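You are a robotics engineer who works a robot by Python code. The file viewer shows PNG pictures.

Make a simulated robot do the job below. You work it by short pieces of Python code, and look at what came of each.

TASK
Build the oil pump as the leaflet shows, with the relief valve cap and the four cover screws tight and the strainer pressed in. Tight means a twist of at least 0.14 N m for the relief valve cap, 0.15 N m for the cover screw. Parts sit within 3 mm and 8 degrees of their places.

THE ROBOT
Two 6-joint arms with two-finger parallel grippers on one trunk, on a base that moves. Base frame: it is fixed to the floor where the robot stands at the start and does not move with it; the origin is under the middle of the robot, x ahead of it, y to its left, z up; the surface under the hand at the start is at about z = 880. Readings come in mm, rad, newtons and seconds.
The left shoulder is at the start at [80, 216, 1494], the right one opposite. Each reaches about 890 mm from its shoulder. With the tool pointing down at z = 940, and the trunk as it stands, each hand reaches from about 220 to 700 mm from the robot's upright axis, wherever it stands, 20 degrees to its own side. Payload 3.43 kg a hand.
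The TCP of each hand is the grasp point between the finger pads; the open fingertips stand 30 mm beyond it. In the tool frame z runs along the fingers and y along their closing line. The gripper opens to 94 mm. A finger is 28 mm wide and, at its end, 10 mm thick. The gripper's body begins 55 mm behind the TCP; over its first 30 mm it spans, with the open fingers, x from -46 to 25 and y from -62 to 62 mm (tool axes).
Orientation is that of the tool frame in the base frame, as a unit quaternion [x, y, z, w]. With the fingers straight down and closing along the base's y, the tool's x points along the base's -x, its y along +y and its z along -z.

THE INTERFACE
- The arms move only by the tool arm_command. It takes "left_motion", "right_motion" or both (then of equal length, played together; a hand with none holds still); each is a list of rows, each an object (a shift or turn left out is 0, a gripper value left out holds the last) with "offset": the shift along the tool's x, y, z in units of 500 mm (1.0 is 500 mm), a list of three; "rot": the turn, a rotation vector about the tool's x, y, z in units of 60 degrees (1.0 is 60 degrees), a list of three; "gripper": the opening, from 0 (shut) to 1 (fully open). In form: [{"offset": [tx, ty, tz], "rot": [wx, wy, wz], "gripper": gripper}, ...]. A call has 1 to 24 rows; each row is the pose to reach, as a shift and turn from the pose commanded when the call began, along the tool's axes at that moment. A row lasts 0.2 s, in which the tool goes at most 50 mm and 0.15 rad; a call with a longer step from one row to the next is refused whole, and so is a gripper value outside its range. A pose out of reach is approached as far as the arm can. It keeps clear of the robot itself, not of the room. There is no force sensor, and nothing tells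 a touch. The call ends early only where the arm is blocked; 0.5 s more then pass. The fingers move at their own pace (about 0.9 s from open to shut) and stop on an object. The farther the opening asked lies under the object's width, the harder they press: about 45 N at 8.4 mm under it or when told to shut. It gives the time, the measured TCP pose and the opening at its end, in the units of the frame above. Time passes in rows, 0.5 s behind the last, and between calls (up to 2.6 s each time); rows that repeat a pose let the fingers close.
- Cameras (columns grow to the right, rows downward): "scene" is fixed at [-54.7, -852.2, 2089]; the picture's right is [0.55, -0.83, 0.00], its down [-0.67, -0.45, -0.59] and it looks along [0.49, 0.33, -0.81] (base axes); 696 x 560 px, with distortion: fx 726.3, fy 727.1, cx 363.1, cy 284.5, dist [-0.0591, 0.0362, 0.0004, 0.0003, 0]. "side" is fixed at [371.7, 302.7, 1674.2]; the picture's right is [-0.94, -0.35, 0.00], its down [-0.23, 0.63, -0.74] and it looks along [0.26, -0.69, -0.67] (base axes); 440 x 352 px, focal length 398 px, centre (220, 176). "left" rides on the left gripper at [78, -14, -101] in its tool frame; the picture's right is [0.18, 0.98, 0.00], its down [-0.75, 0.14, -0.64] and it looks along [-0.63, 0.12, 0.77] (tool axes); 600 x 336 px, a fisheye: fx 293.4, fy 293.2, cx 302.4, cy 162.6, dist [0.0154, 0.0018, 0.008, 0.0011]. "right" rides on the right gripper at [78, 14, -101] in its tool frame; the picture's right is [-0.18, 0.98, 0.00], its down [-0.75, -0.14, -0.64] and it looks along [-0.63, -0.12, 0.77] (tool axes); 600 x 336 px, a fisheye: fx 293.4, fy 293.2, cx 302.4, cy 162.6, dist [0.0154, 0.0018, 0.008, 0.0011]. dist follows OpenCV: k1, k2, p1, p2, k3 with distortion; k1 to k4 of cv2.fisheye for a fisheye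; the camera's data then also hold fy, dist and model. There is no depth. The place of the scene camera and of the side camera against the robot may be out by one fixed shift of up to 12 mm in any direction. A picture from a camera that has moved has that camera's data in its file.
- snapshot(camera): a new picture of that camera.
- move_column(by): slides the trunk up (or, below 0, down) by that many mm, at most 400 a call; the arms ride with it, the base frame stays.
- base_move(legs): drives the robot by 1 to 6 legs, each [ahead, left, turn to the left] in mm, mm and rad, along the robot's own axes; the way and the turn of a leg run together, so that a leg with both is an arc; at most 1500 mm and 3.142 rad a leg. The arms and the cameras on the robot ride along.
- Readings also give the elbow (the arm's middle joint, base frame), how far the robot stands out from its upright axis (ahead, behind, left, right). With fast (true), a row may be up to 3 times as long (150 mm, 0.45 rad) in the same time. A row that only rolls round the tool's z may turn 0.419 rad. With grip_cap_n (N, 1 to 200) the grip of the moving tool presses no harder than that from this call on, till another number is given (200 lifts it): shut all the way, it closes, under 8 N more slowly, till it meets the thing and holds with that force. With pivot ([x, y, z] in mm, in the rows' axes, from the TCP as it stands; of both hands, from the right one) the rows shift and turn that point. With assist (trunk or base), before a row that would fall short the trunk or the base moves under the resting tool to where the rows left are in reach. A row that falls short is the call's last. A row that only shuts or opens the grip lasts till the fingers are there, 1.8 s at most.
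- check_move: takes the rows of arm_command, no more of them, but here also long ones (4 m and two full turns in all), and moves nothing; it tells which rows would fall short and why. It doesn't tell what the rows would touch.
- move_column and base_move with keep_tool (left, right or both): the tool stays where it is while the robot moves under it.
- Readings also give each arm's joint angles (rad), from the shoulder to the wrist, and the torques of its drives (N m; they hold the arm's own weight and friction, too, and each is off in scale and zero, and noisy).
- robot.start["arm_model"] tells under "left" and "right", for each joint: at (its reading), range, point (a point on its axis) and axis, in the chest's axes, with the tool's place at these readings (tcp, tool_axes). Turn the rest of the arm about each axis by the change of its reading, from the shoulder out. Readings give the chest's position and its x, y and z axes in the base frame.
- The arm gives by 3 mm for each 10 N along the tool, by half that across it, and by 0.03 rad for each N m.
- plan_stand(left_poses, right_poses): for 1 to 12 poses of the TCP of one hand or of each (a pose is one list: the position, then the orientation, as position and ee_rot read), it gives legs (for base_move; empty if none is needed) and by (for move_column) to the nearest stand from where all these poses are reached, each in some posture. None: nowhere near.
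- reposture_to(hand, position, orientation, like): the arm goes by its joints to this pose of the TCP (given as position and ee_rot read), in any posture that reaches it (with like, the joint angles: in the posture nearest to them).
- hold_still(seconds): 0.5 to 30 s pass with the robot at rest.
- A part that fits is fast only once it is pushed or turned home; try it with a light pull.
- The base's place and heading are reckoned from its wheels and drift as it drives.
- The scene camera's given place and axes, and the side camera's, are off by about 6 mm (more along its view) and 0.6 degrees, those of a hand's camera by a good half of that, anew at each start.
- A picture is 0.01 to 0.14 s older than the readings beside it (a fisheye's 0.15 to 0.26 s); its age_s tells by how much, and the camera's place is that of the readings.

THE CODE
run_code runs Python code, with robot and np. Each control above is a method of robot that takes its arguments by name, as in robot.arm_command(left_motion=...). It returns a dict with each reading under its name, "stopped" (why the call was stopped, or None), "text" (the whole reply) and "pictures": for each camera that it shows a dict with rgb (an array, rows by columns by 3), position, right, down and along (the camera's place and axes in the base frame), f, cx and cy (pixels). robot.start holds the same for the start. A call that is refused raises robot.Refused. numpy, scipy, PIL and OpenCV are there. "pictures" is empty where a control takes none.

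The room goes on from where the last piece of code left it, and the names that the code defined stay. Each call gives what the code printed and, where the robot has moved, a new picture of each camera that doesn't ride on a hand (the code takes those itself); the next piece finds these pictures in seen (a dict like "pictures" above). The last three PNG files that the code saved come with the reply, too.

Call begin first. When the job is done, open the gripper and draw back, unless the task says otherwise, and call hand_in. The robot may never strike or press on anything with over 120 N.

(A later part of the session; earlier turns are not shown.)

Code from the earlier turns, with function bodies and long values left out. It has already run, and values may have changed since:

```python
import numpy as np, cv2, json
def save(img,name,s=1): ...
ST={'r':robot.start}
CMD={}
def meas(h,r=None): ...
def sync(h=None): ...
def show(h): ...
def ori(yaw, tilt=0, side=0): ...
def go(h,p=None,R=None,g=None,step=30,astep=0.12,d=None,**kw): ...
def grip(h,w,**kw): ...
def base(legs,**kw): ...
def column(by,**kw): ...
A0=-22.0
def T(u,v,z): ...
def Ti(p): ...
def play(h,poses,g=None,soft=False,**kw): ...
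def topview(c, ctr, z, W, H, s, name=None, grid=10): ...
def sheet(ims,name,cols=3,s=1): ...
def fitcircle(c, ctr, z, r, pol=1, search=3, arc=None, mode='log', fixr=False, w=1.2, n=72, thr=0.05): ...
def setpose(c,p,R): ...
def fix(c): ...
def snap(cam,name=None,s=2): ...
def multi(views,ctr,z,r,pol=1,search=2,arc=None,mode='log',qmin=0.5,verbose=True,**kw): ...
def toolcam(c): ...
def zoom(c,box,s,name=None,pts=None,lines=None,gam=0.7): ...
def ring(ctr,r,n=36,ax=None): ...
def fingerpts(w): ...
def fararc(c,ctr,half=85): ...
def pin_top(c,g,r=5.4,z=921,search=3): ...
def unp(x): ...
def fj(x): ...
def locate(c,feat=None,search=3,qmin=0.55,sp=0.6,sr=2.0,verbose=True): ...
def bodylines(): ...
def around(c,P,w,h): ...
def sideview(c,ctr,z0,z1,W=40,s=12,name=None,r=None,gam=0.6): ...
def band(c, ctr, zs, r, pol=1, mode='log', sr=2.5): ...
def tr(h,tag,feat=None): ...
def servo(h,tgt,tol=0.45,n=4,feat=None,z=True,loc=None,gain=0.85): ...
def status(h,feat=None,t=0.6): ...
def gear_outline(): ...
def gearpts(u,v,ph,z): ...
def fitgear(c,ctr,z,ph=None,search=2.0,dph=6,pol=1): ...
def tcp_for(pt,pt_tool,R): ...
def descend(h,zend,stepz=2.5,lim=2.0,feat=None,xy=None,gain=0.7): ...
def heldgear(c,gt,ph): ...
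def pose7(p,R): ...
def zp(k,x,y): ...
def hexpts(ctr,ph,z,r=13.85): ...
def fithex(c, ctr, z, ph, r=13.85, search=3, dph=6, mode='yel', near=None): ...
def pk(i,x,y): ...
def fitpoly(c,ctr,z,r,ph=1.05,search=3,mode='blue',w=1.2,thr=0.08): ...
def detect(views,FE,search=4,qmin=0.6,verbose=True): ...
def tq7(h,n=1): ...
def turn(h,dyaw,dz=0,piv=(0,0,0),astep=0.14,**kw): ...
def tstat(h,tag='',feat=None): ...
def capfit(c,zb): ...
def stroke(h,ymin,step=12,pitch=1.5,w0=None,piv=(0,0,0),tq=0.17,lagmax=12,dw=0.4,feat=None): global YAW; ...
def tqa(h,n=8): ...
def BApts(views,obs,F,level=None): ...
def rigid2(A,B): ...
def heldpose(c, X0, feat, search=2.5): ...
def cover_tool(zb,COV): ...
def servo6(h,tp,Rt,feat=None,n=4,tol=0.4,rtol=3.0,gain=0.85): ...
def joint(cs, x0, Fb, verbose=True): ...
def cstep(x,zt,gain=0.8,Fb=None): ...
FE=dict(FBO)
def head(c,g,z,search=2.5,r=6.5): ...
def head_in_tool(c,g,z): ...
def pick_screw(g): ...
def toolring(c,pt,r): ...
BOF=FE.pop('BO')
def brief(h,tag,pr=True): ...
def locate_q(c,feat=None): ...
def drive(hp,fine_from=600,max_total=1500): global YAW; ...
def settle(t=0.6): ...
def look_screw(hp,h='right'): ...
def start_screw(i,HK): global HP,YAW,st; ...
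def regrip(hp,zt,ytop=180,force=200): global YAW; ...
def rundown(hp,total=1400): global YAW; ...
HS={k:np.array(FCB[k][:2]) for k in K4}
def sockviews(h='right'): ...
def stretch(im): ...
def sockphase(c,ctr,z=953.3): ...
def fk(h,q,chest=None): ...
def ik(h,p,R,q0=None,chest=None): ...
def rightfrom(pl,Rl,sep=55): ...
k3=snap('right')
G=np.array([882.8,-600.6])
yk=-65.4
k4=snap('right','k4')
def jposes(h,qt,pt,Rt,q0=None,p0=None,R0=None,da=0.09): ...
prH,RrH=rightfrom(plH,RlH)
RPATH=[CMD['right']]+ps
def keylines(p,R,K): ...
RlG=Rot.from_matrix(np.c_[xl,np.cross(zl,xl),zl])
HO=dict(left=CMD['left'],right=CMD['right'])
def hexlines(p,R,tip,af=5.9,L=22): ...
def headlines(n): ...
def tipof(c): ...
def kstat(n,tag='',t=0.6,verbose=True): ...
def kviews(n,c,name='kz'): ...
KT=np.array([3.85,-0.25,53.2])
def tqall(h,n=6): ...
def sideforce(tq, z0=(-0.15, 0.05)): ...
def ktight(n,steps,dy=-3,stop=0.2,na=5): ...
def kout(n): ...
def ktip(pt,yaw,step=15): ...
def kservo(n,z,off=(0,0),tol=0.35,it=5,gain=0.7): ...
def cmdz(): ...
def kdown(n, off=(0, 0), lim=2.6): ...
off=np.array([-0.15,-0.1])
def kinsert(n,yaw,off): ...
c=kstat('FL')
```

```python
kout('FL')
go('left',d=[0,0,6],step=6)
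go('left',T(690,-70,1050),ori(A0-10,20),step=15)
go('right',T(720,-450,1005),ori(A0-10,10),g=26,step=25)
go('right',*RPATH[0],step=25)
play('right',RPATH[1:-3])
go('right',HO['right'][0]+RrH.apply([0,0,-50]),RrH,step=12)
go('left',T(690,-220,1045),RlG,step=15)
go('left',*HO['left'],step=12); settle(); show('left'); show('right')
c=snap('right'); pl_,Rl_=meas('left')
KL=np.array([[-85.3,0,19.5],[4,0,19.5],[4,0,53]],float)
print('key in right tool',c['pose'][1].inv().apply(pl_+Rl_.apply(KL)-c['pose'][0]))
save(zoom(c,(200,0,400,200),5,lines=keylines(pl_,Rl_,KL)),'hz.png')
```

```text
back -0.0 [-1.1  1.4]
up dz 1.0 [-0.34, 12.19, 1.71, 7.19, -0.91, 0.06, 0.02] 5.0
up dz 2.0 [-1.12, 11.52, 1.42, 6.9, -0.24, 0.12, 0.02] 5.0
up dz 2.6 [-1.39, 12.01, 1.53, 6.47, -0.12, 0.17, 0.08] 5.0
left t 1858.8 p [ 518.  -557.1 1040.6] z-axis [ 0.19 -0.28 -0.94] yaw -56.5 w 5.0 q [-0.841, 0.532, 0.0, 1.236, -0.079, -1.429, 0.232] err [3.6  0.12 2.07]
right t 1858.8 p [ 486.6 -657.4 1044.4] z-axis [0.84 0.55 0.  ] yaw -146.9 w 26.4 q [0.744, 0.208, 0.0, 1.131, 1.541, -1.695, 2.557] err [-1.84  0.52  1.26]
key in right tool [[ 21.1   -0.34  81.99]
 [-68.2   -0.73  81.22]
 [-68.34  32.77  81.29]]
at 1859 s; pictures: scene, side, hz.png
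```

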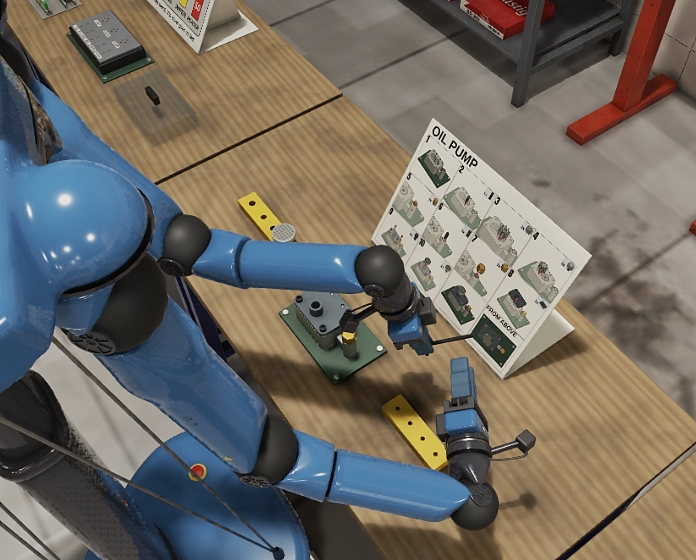

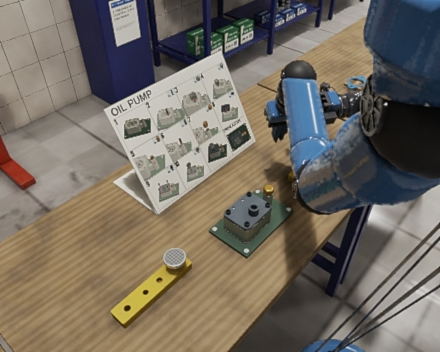

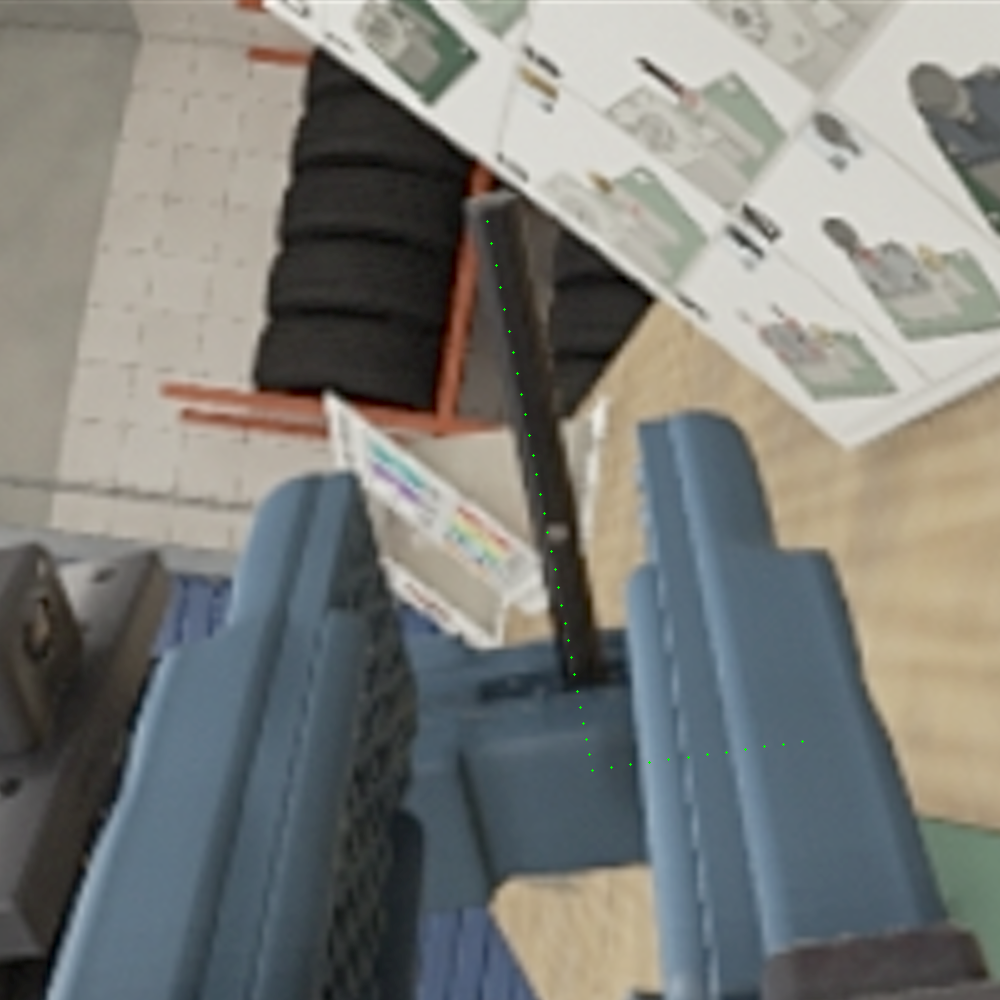

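```python
go('right',CMD['right'][0]+RrH.apply([3,0.5,56.5]),RrH,step=8); settle(); c=snap('right'); pl_,Rl_=meas('left')
print('key in right tool',c['pose'][1].inv().apply(pl_+Rl_.apply(KL)-c['pose'][0]))
save(np.hstack([zoom(k4,(250,60,370,220),6,gam=0.5),zoom(c,(250,60,370,220),6,gam=0.5,lines=keylines(pl_,Rl_,KL))]),'hz.png')
```

```text
key in right tool [[ 17.41  -2.73  24.54]
 [-71.89  -3.25  23.81]
 [-72.09  30.25  23.94]]
at 1862 s; pictures: scene, side, hz.png
```

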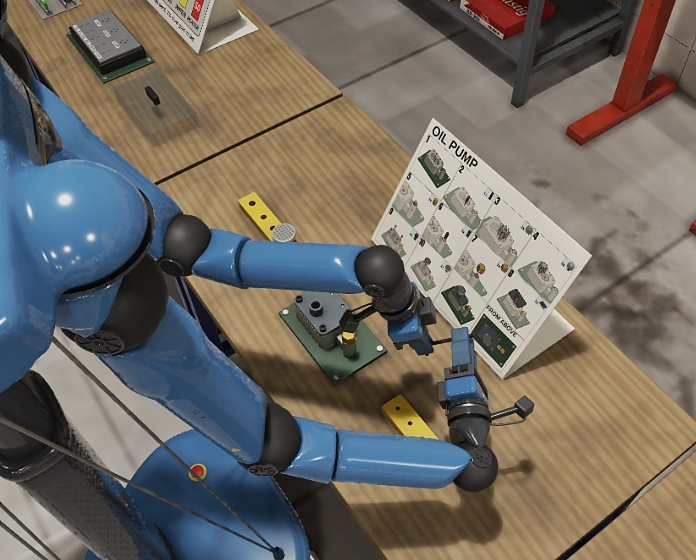

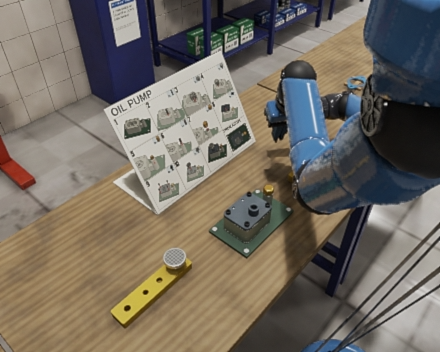

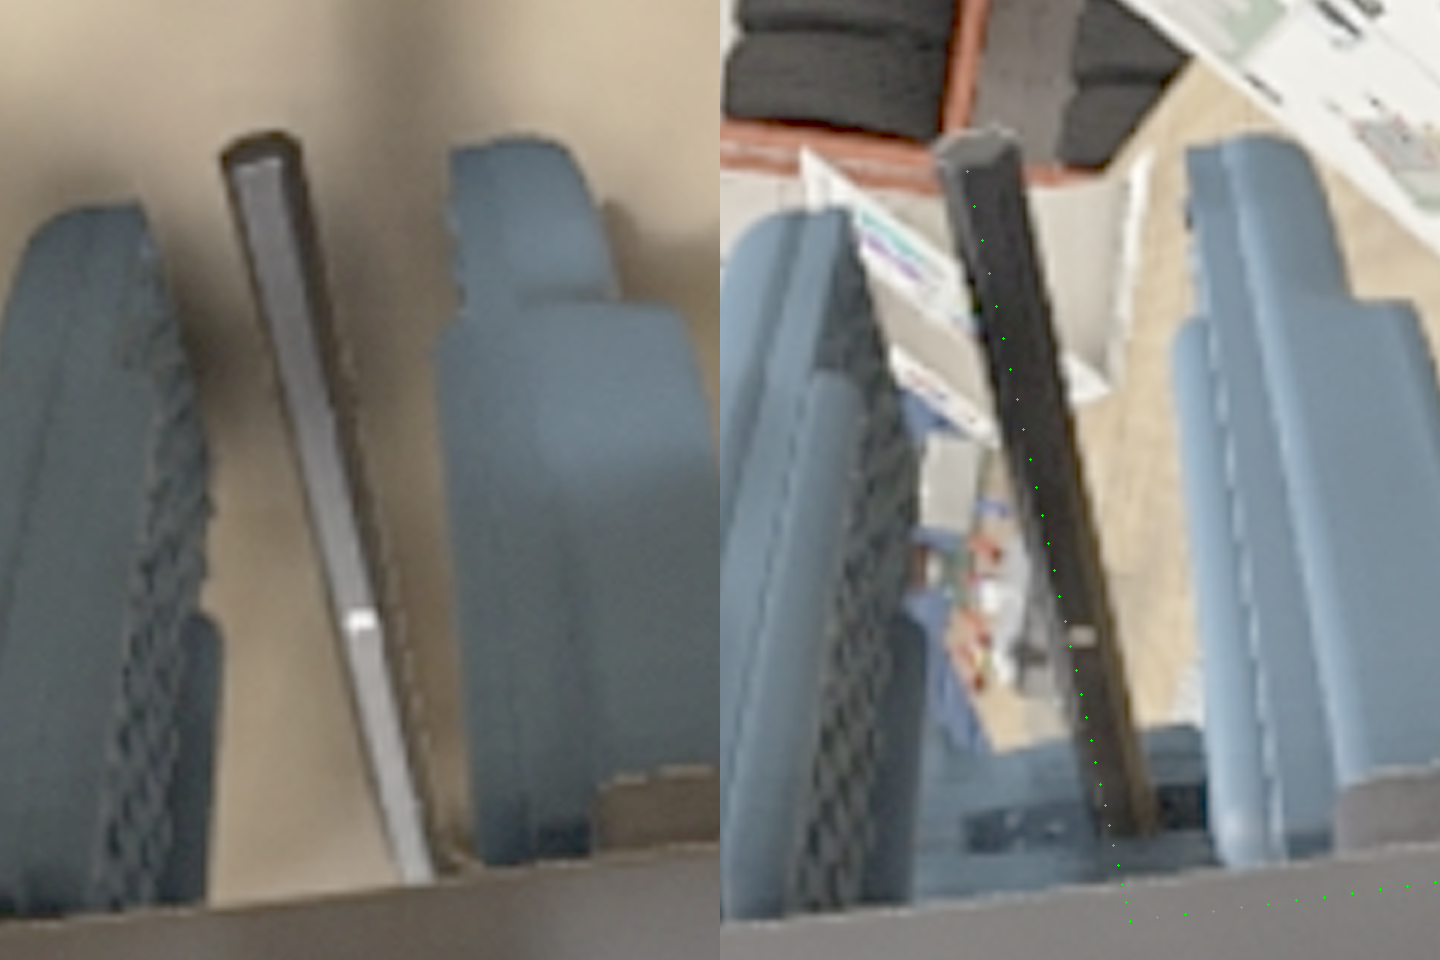

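```python
go('right',CMD['right'][0]+RrH.apply([0,-1.8,-1.5]),RrH,step=3); settle()
w=grip('right',0,grip_cap_n=30); settle(0.8); print(w,ST['r']['right_width']); c1=snap('right')
if 4.5<ST['r']['right_width']<7.5:
    print(grip('left',26)); settle(0.5); print(ST['r']['right_width'])
    go('left',CMD['left'][0]+RlG.apply([0,0,-25]),RlG,step=6)
    go('left',CMD['left'][0]+RlG.apply([40,0,-5]),RlG,step=12); settle(); c2=snap('right'); c3=snap('left')
    pr_,Rr_=meas('right'); KR2=np.array([[18,0,25.5],[-71.3,0,25.5],[-71.3,33,25.5]],float)
    save(np.hstack([zoom(c1,(250,60,370,220),5,gam=0.5),zoom(c2,(250,60,370,220),5,gam=0.5),zoom(c3,(250,60,370,220),5,gam=0.6,lines=keylines(pr_,Rr_,KR2))]),'hz.png')
```

```text
5.7 5.6
26.1
5.6
at 1870 s; pictures: scene, side, hz.png
```

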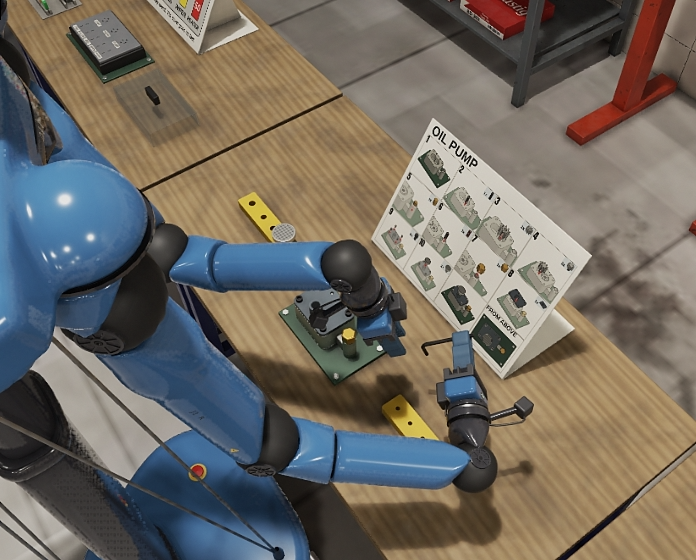

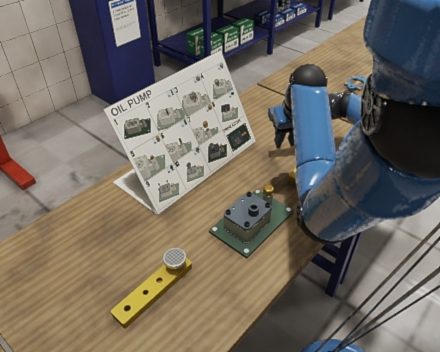

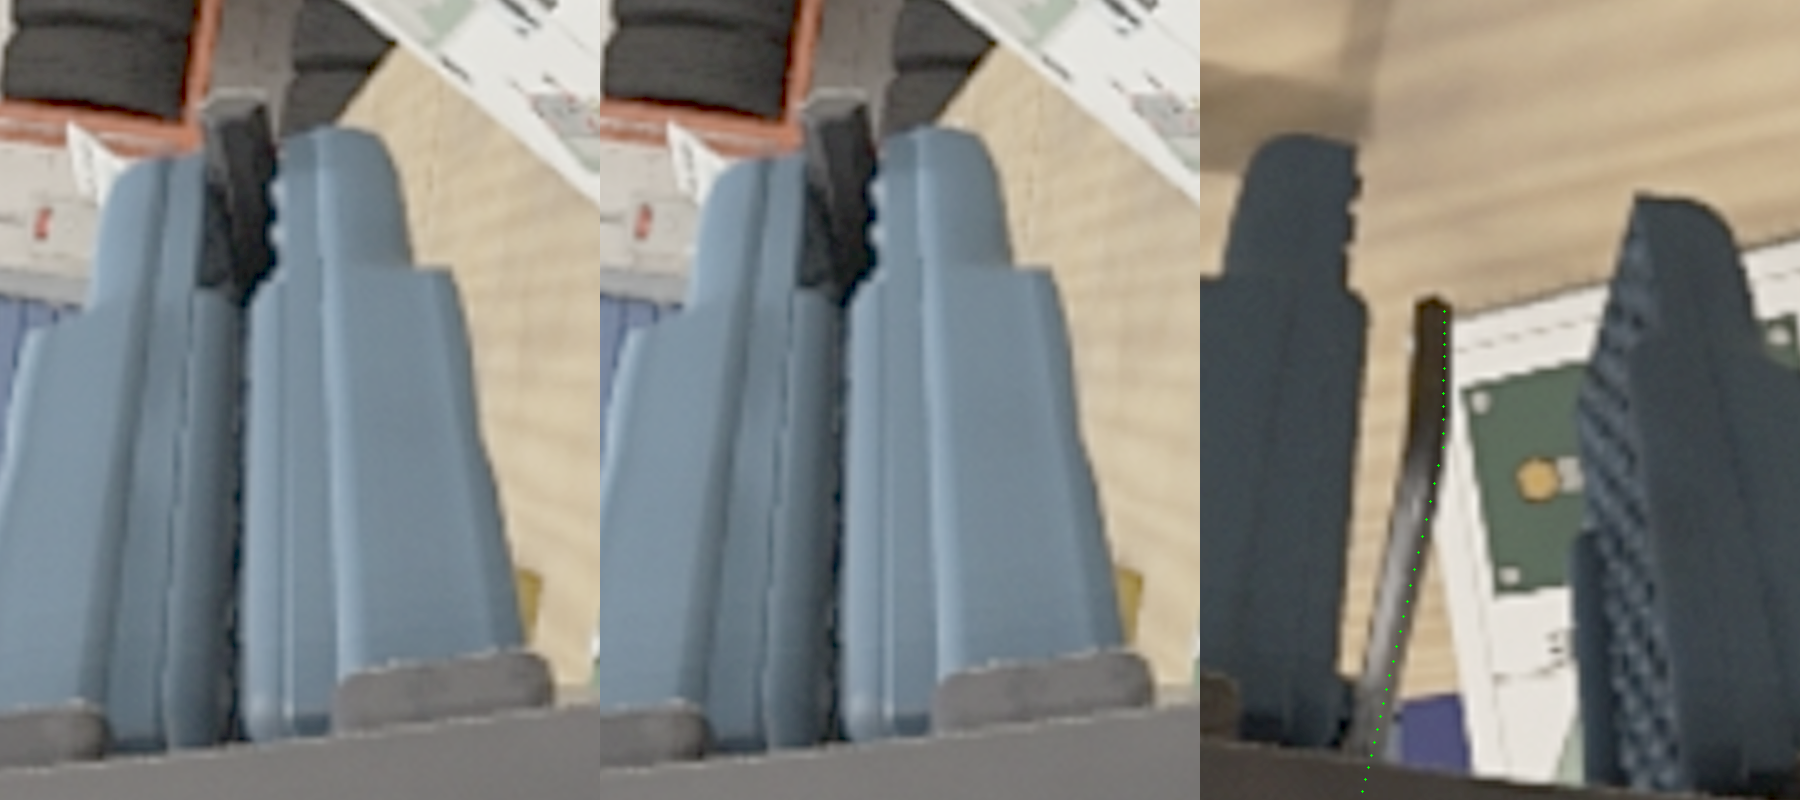

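```python
go('left',T(680,-100,1070),ori(A0-25,25),step=25)
go('left',T(660,200,1068),ori(A0-10,25),step=30)
go('right',*RPATH[-2],step=10)
play('right',RPATH[-3::-1]); settle(); print(ST['r']['right_width'])
base([[90,0,0]])
go('right',T(G[0]-25,G[1]+10,1020),ori(A0+yk),step=15)
column(-80); settle(1.5); sync(); show('right')
go('right',T(G[0],G[1],920),ori(A0+yk),step=10); settle(); show('right'); k9=snap('right','k9')
```

```text
5.6
base [221.9, -197.7, -0.376] [625.0, 412.0, 366.0, 544.0]
chest [224.5, -201.0, 1420.0]
right t 1887.3 p [ 570.7 -868.6  940.9] z-axis [-0.  0. -1.] yaw -87.6 w 5.6 q [0.518, 0.623, 0.0, 1.059, 0.0, -1.682, 0.635] err [0. 0. 0.]
right t 1889.0 p [ 592.5 -886.7  919.1] z-axis [ 0. -0. -1.] yaw -87.2 w 5.6 q [0.508, 0.744, 0.0, 0.777, 0.0, -1.515, 0.637] err [-1.03  0.87 -0.9 ]
at 1889 s; pictures: scene, side, k9.png
```

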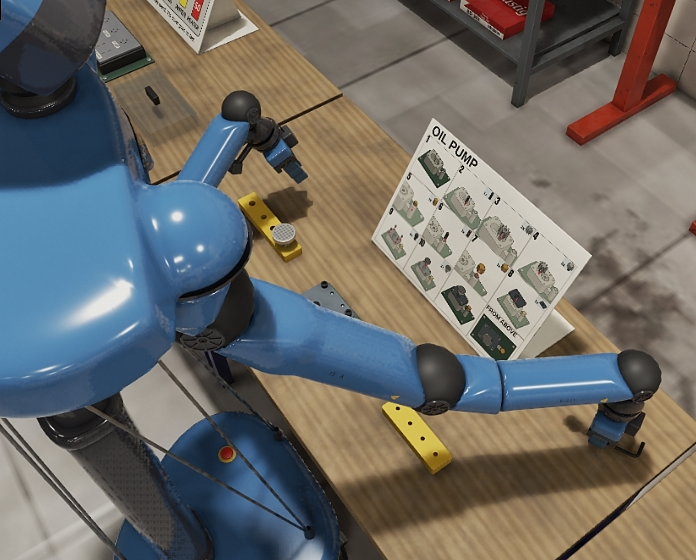

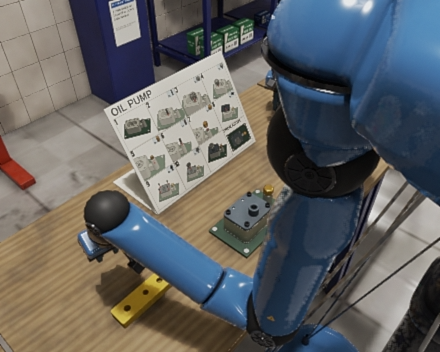

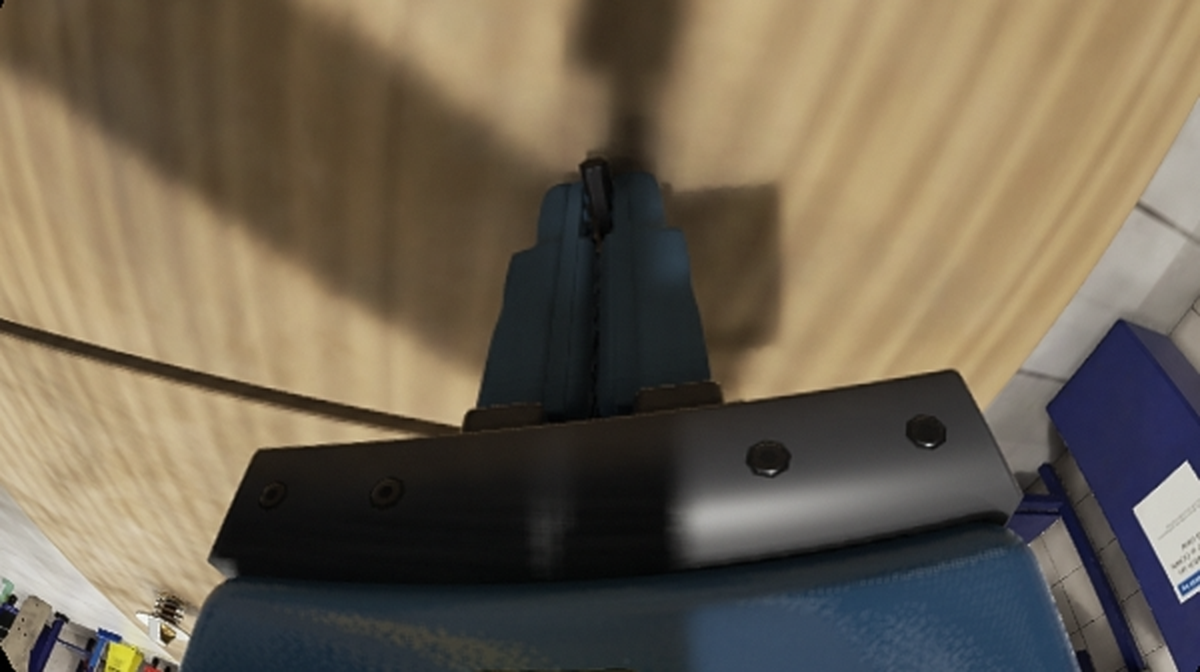

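```python
for z in (914,912,910.8,909.8):
    go('right',T(G[0],G[1],z),ori(A0+yk),step=1.5,soft=True); settle(0.5)
    p=Ti(meas('right')[0]); print(z,p,ST['r']['right_joint torques'])
    if ST['r']['right_joint torques'][3]<6.0: break
print(grip('right',24)); settle(0.5)
go('right',d=[0,0,26],step=5); grip('right',94); settle(); k10=snap('right')
ims=[topview(c,(905,-625),882.6,110,100,6) for c in (k3,k10)]
save(np.hstack([(255*(i/255.)**0.6).astype(np.uint8) for i in ims]),'kt.png')
```

```text
914 [ 882.45 -600.88  914.  ] [-0.63, 22.05, 0.89, 8.21, 0.05, -0.07, -0.02]
912 [ 883.83 -601.08  912.5 ] [-0.46, 22.17, 1.39, 7.45, 0.08, -0.04, 0.04]
910.8 [ 882.78 -600.64  910.8 ] [-0.56, 22.43, 0.61, 7.36, 0.06, -0.02, 0.01]
909.8 [ 883.71 -599.73  911.7 ] [-0.66, 21.99, 1.05, 7.38, 0.09, -0.03, 0.06]
23.7
at 1899 s; pictures: scene, side, kt.png
```

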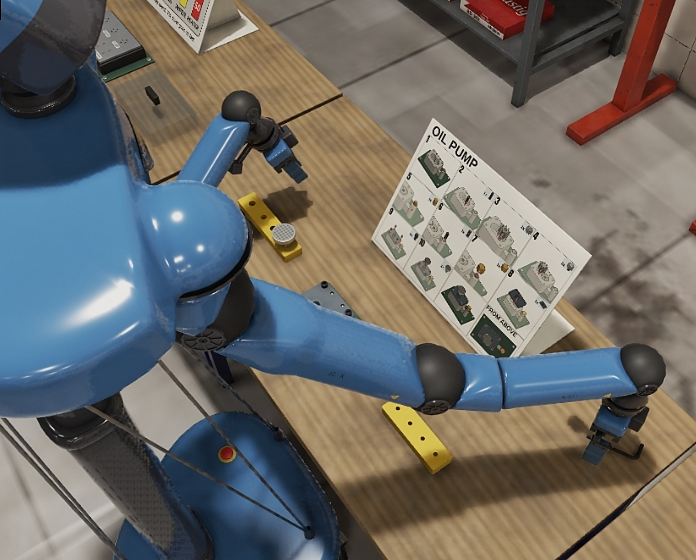

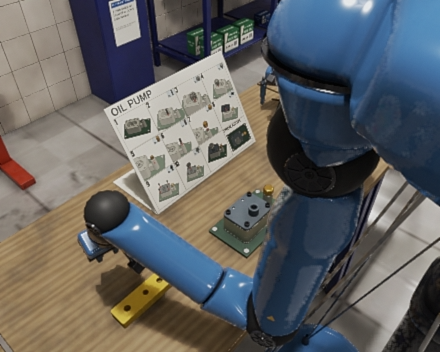

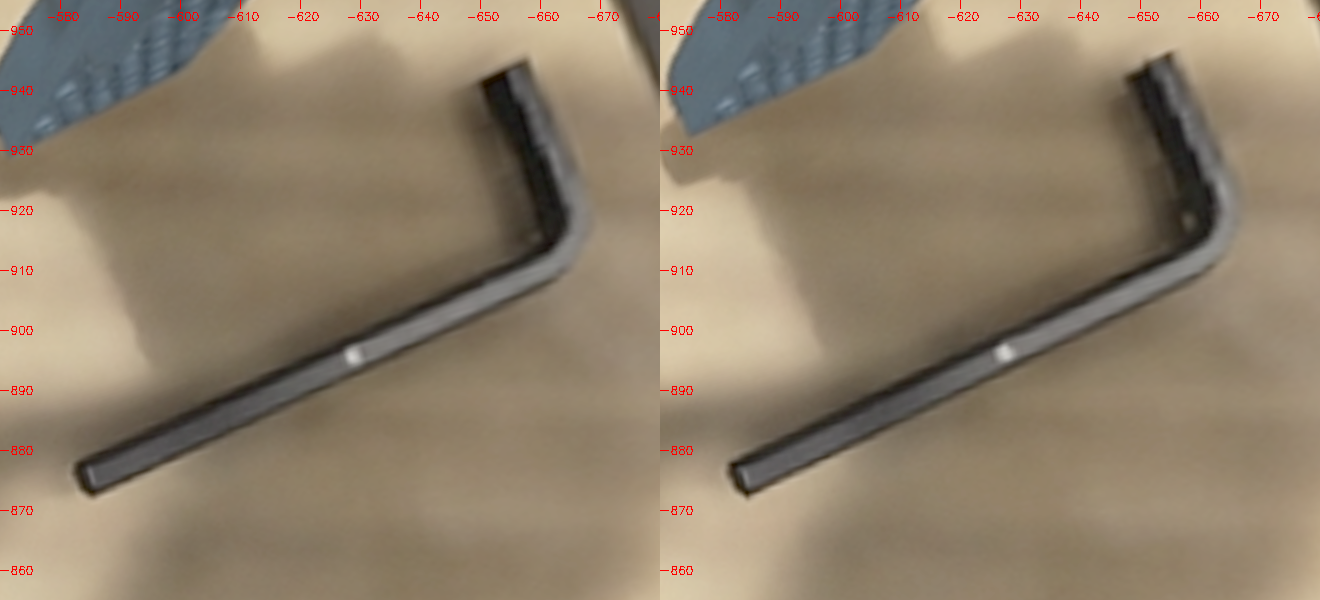

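```python
go('right',T(G[0]-40,G[1]+20,955),ori(A0-50,8),step=15)
column(78); settle(1.5); sync()
base([[-90,0,0]]); settle(1); sync()
go('right',T(780,-400,1000),ori(A0+0,25),g=94,step=20); settle(); r1=snap('right','r1')
go('right',T(775,-250,1005),ori(A0+0,28),g=94,step=20); settle(); r2=snap('right','r2')
```

```text
chest [223.7, -199.4, 1496.4]
base [138.0, -168.2, -0.379] [610.0, 355.0, 366.0, 533.0]
at 1912 s; pictures: scene, side, r1.png, r2.png
```

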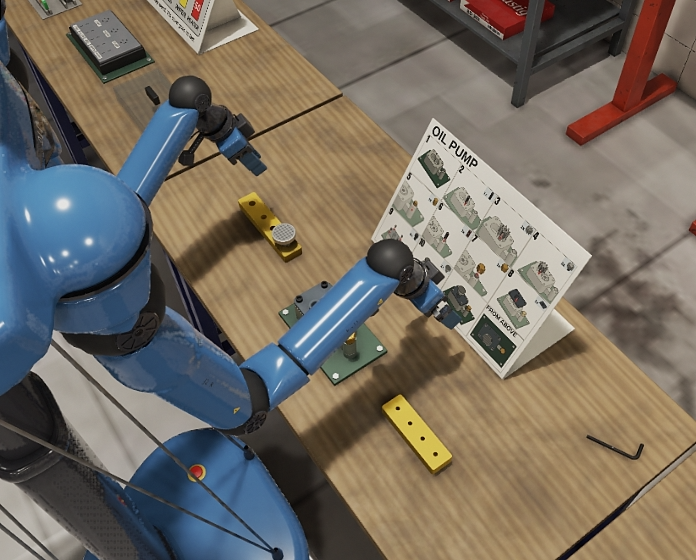

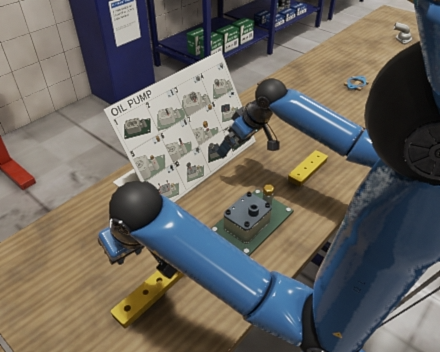

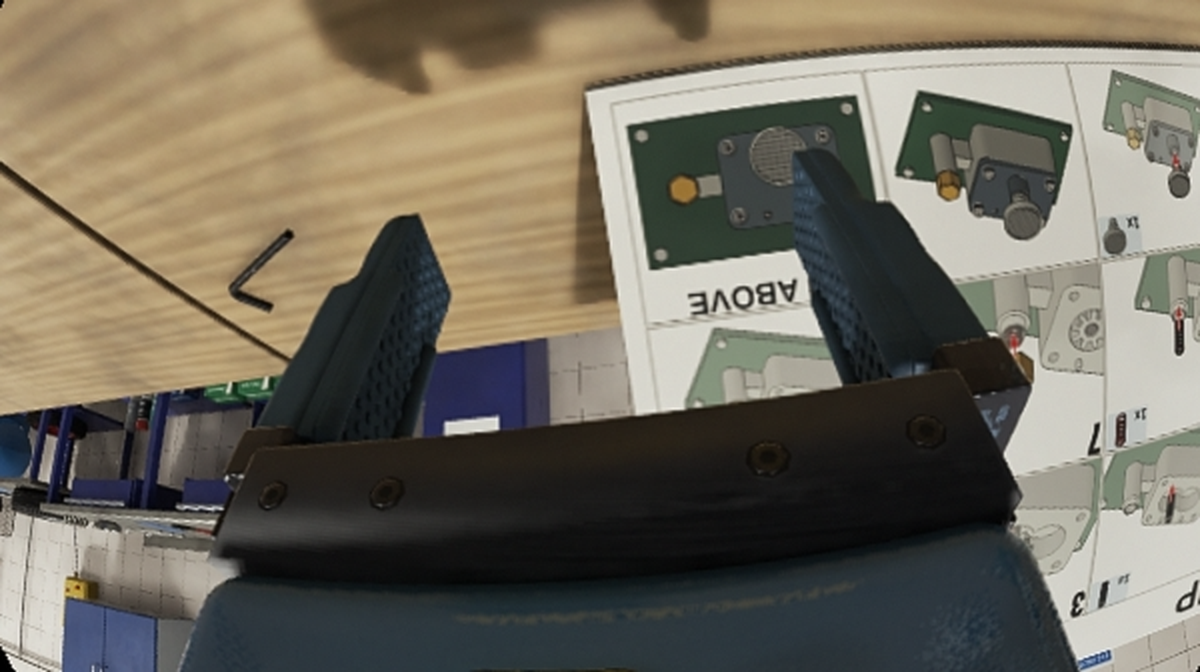

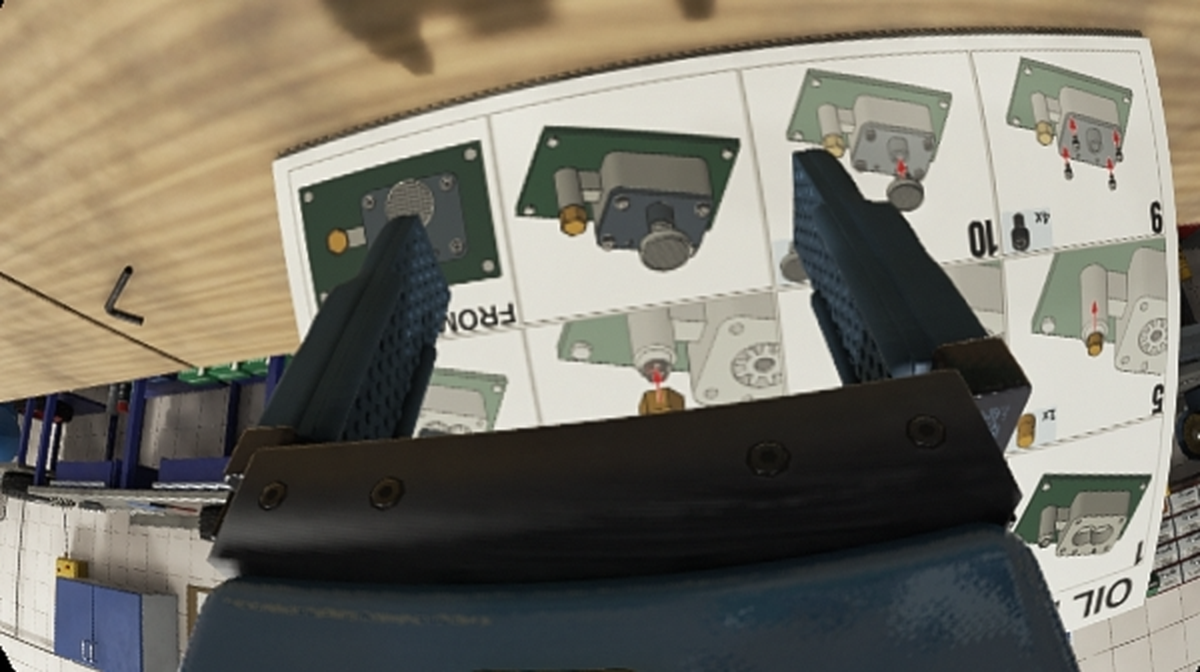

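```python
go('right',T(668,-320,990),ori(A0+35),g=0,step=25)
go('left',T(660,97,1000),ori(A0+0),g=94,step=20); settle(); s1=snap('left','s1')
go('left',T(700,97,985),ori(A0+0),step=20); settle(); s2=snap('left','s2')
go('left',T(590,97,965),ori(A0+0,20),step=20); settle(); s3=snap('left','s3')
```

```text
at 1920 s; pictures: scene, side, s1.png, s2.png, s3.png
```

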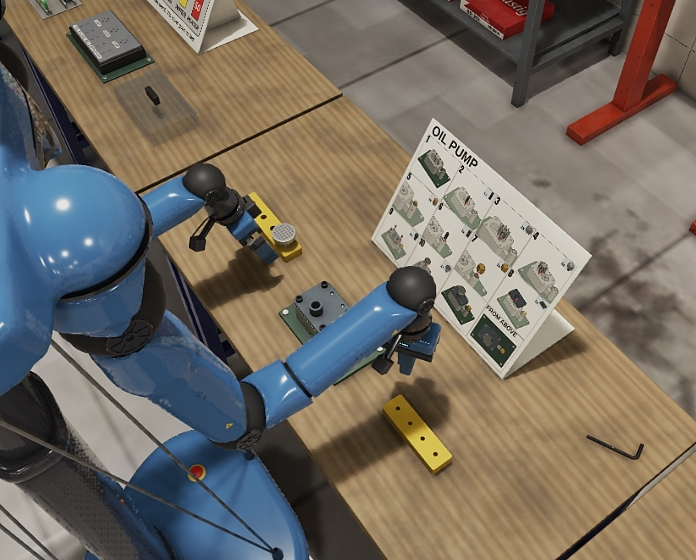

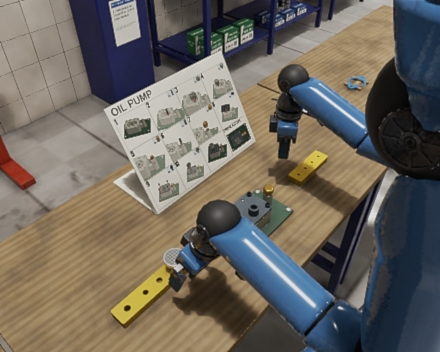

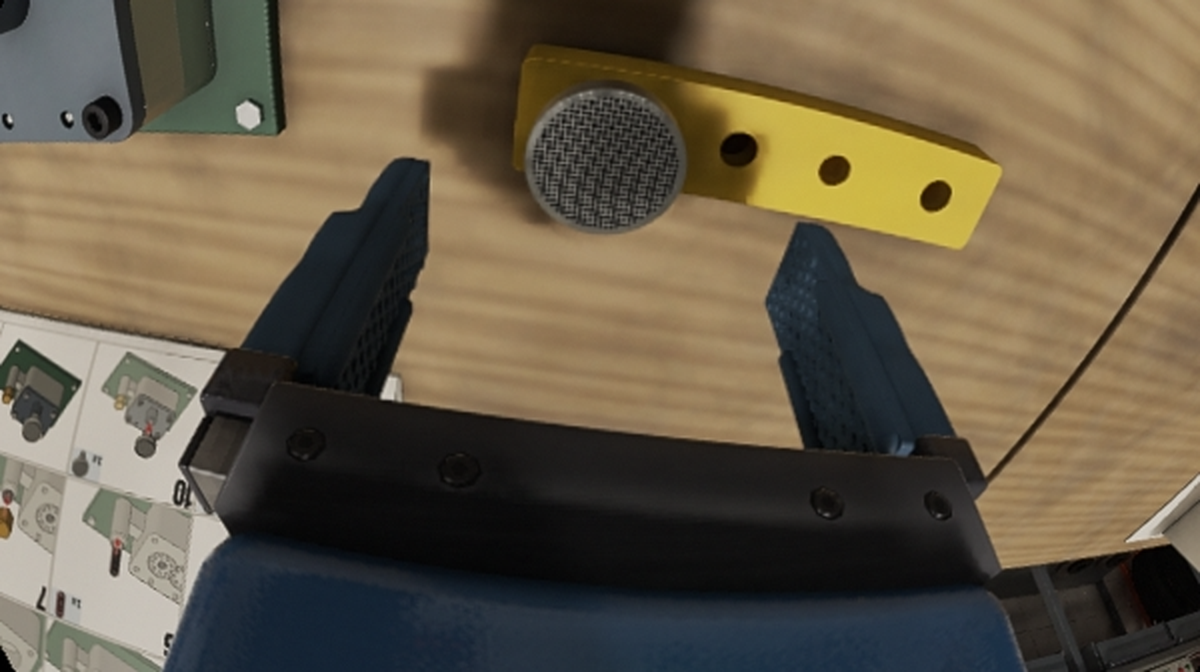

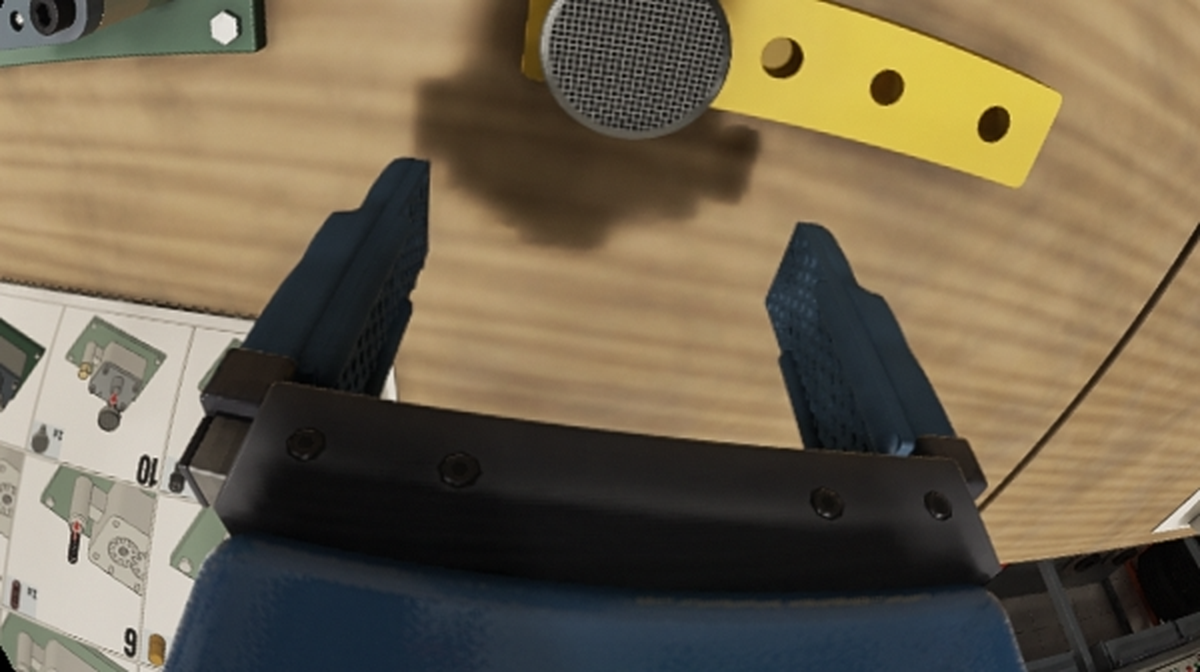

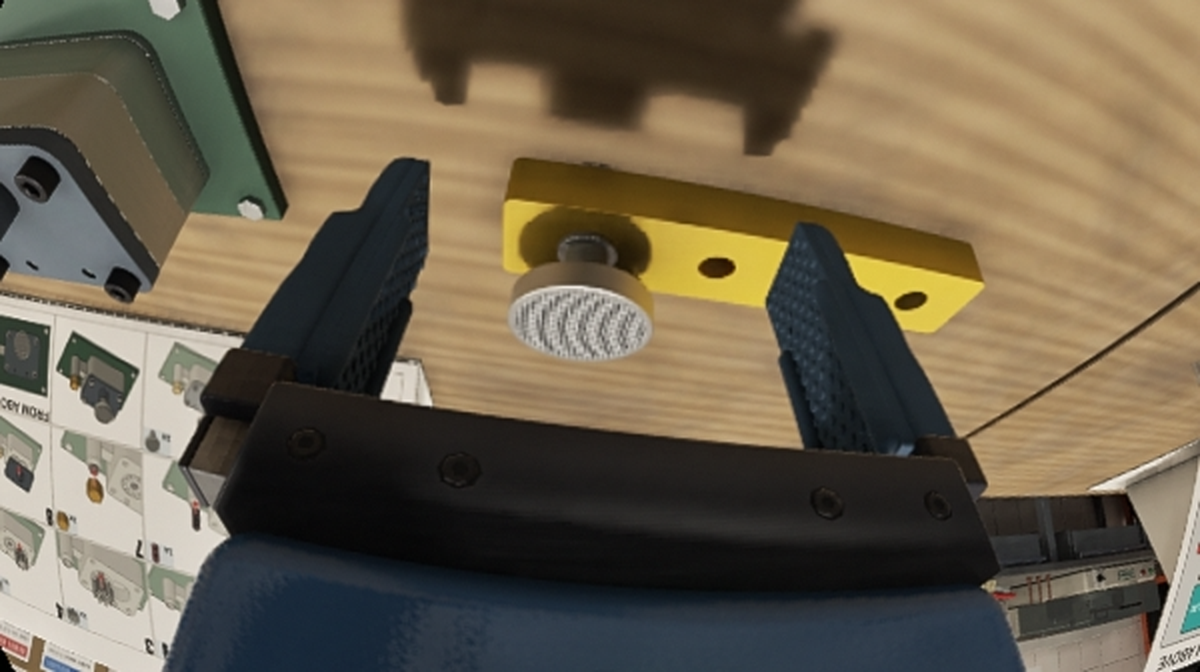

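```python
for c in (s1,s2,s3):
    for z in (932,934.4,937):
        f=fitcircle(c,(657,97),z,25,0,4); print(z,None if f is None else {k:round(float(f[k]),2) for k in 'uvrq'})
ims=[topview(c,(657,97),934.4,64,64,10) for c in (s1,s2)]+[sideview(s3,(657,97),890,954,64,10,r=25)]
sheet([(255*(i/255.)**0.8).astype(np.uint8) for i in ims],'kz',3)
```

```text
932 {'u': 657.75, 'v': 97.4, 'r': 25.39, 'q': 0.88}
934.4 {'u': 656.67, 'v': 97.19, 'r': 25.03, 'q': 0.88}
937 {'u': 655.5, 'v': 96.95, 'r': 24.64, 'q': 0.88}
932 {'u': 656.29, 'v': 97.74, 'r': 25.4, 'q': 0.68}
934.4 {'u': 655.75, 'v': 97.5, 'r': 25.01, 'q': 0.68}
937 {'u': 655.16, 'v': 97.24, 'r': 24.59, 'q': 0.68}
932 {'u': 660.99, 'v': 97.27, 'r': 24.37, 'q': 0.35}
934.4 {'u': 658.68, 'v': 97.37, 'r': 24.99, 'q': 0.6}
937 {'u': 654.23, 'v': 96.98, 'r': 24.37, 'q': 0.61}
at 1920 s; pictures: kz.png
```

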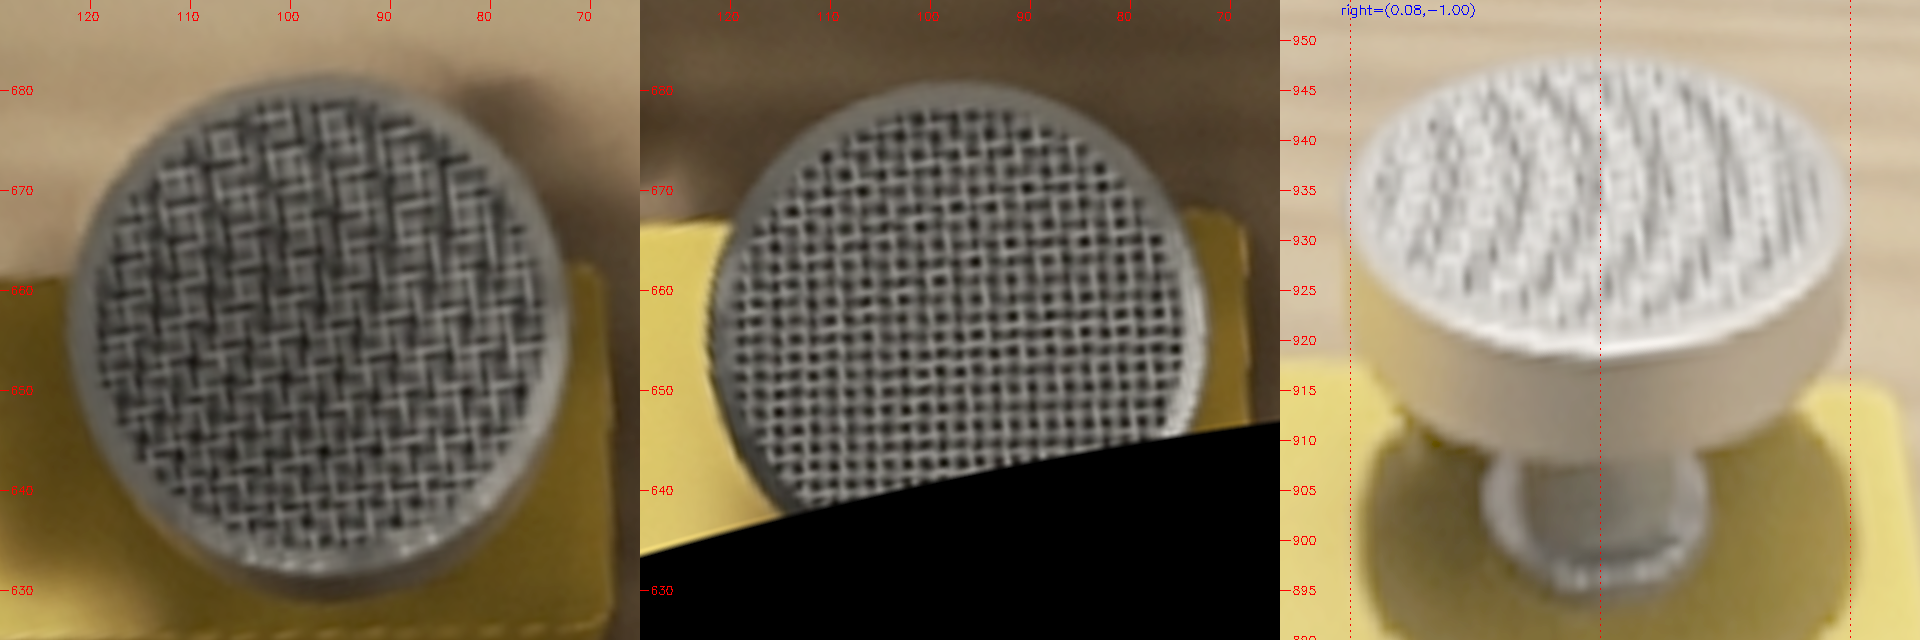

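```python
cr=snap('right'); detect([cr,s1,s3],FE,search=8)
print(ST['r']['trunk travel left (down, up)'],ST['r']['chest position'],BOF)
ch=np.array(ST['r']['chest position'])
for du,dz in ((0,0),(0,10),(-30,10)):
    for z in (1022,1028,1034):
        q,res,m=ik('left',T(604.3,-117,z),ori(A0),chest=ch+T(du,0,dz)); q2,res2,m2=ik('left',T(656,97,z),ori(A0),chest=ch+T(du,0,dz)); print(du,dz,z,q.round(2),round(m,3),round(m2,3))
```

```text
0  bNL(567.1 -50.4 r6.2 q0.7) bNR(571.4 -228.5 r6.3 q1.0) bFR(673.3 -226.5 r6.4 q0.8) DR(651.6 -133.4 r3.3 q0.6)
1  bFL(670.5 -47.4 r6.5 q1.0) DR(652.5 -131.8 r3.4 q0.7) DL(651.6 -95.9 r3.4 q0.7)
2  bFL(672.3 -48.2 r6.5 q0.7)
[-828.0, 12.0] [139.3, -166.5, 1497.3] (604.5, -117.0, np.float64(967.421756815052), 8.55, None)
0 0 1022 [-0.61  0.17  0.    1.77 -0.   -1.94  0.6 ] 0.065 0.05
0 0 1028 [-0.61  0.17  0.    1.79 -0.   -1.96  0.6 ] 0.047 0.032
0 0 1034 [-0.61  0.18  0.    1.8  -0.   -1.98  0.6 ] 0.029 0.014
0 10 1022 [-0.61  0.16  0.    1.75 -0.   -1.91  0.6 ] 0.096 0.081
0 10 1028 [-0.61  0.17  0.    1.76 -0.   -1.93  0.6 ] 0.077 0.062
0 10 1034 [-0.61  0.17  0.    1.78 -0.   -1.95  0.6 ] 0.059 0.044
-30 10 1022 [-0.57  0.23  0.    1.66 -0.   -1.89  0.57] 0.118 0.104
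-30 10 1028 [-0.57  0.23  0.    1.67 -0.   -1.91  0.57] 0.101 0.086
-30 10 1034 [-0.57  0.24  0.    1.69 -0.   -1.92  0.57] 0.083 0.068
at 1920 s; pictures: none, as the robot has not moved
```

```python
go('left',T(630,97,995),ori(A0+2,5),step=15)
column(10); settle(1.5); sync()
SC=np.array([656.0,97.3]); ys=2.0
go('left',T(SC[0],SC[1],975),ori(A0+ys),g=72,step=15); settle(); c=snap('left')
f=fitcircle(c,SC,935.5,25,0,3); print(f, Ti(c['pose'][0]))
e=np.array([f['u'],f['v']])-Ti(c['pose'][0])[:2]; print(e)
go('left',d=T(e[0],e[1],-37),step=6); settle(); s4=snap('left','s4'); show('left')
f=fitcircle(s4,SC,935.5,25,0,3,arc=(60,300)); print(f, Ti(s4['pose'][0]))
```

```text
chest [138.1, -166.9, 1504.3]
{'u': np.float64(656.1568056157719), 'v': np.float64(96.91068962546561), 'r': np.float64(25.164560336936415), 'q': np.float64(0.7916666666666666), 'z': 935.5, 'uv': array([307.16, 108.81])} [654.83  95.08 976.79]
[1.33 1.83]
left t 1927.5 p [ 646.8 -154.7  939.6] z-axis [ 0.  0. -1.] yaw -19.9 w 71.7 q [-0.047, 0.086, 0.0, 1.592, -0.002, -1.677, 0.079] err [ 0.2  -0.37  1.6 ]
{'u': np.float64(656.315916722013), 'v': np.float64(97.29711567400595), 'r': np.float64(25.159406678936694), 'q': np.float64(0.75), 'z': 935.5, 'uv': array([304.07, 144.14])} [657.84  98.14 939.28]
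at 1927 s; pictures: scene, side, s4.png
```

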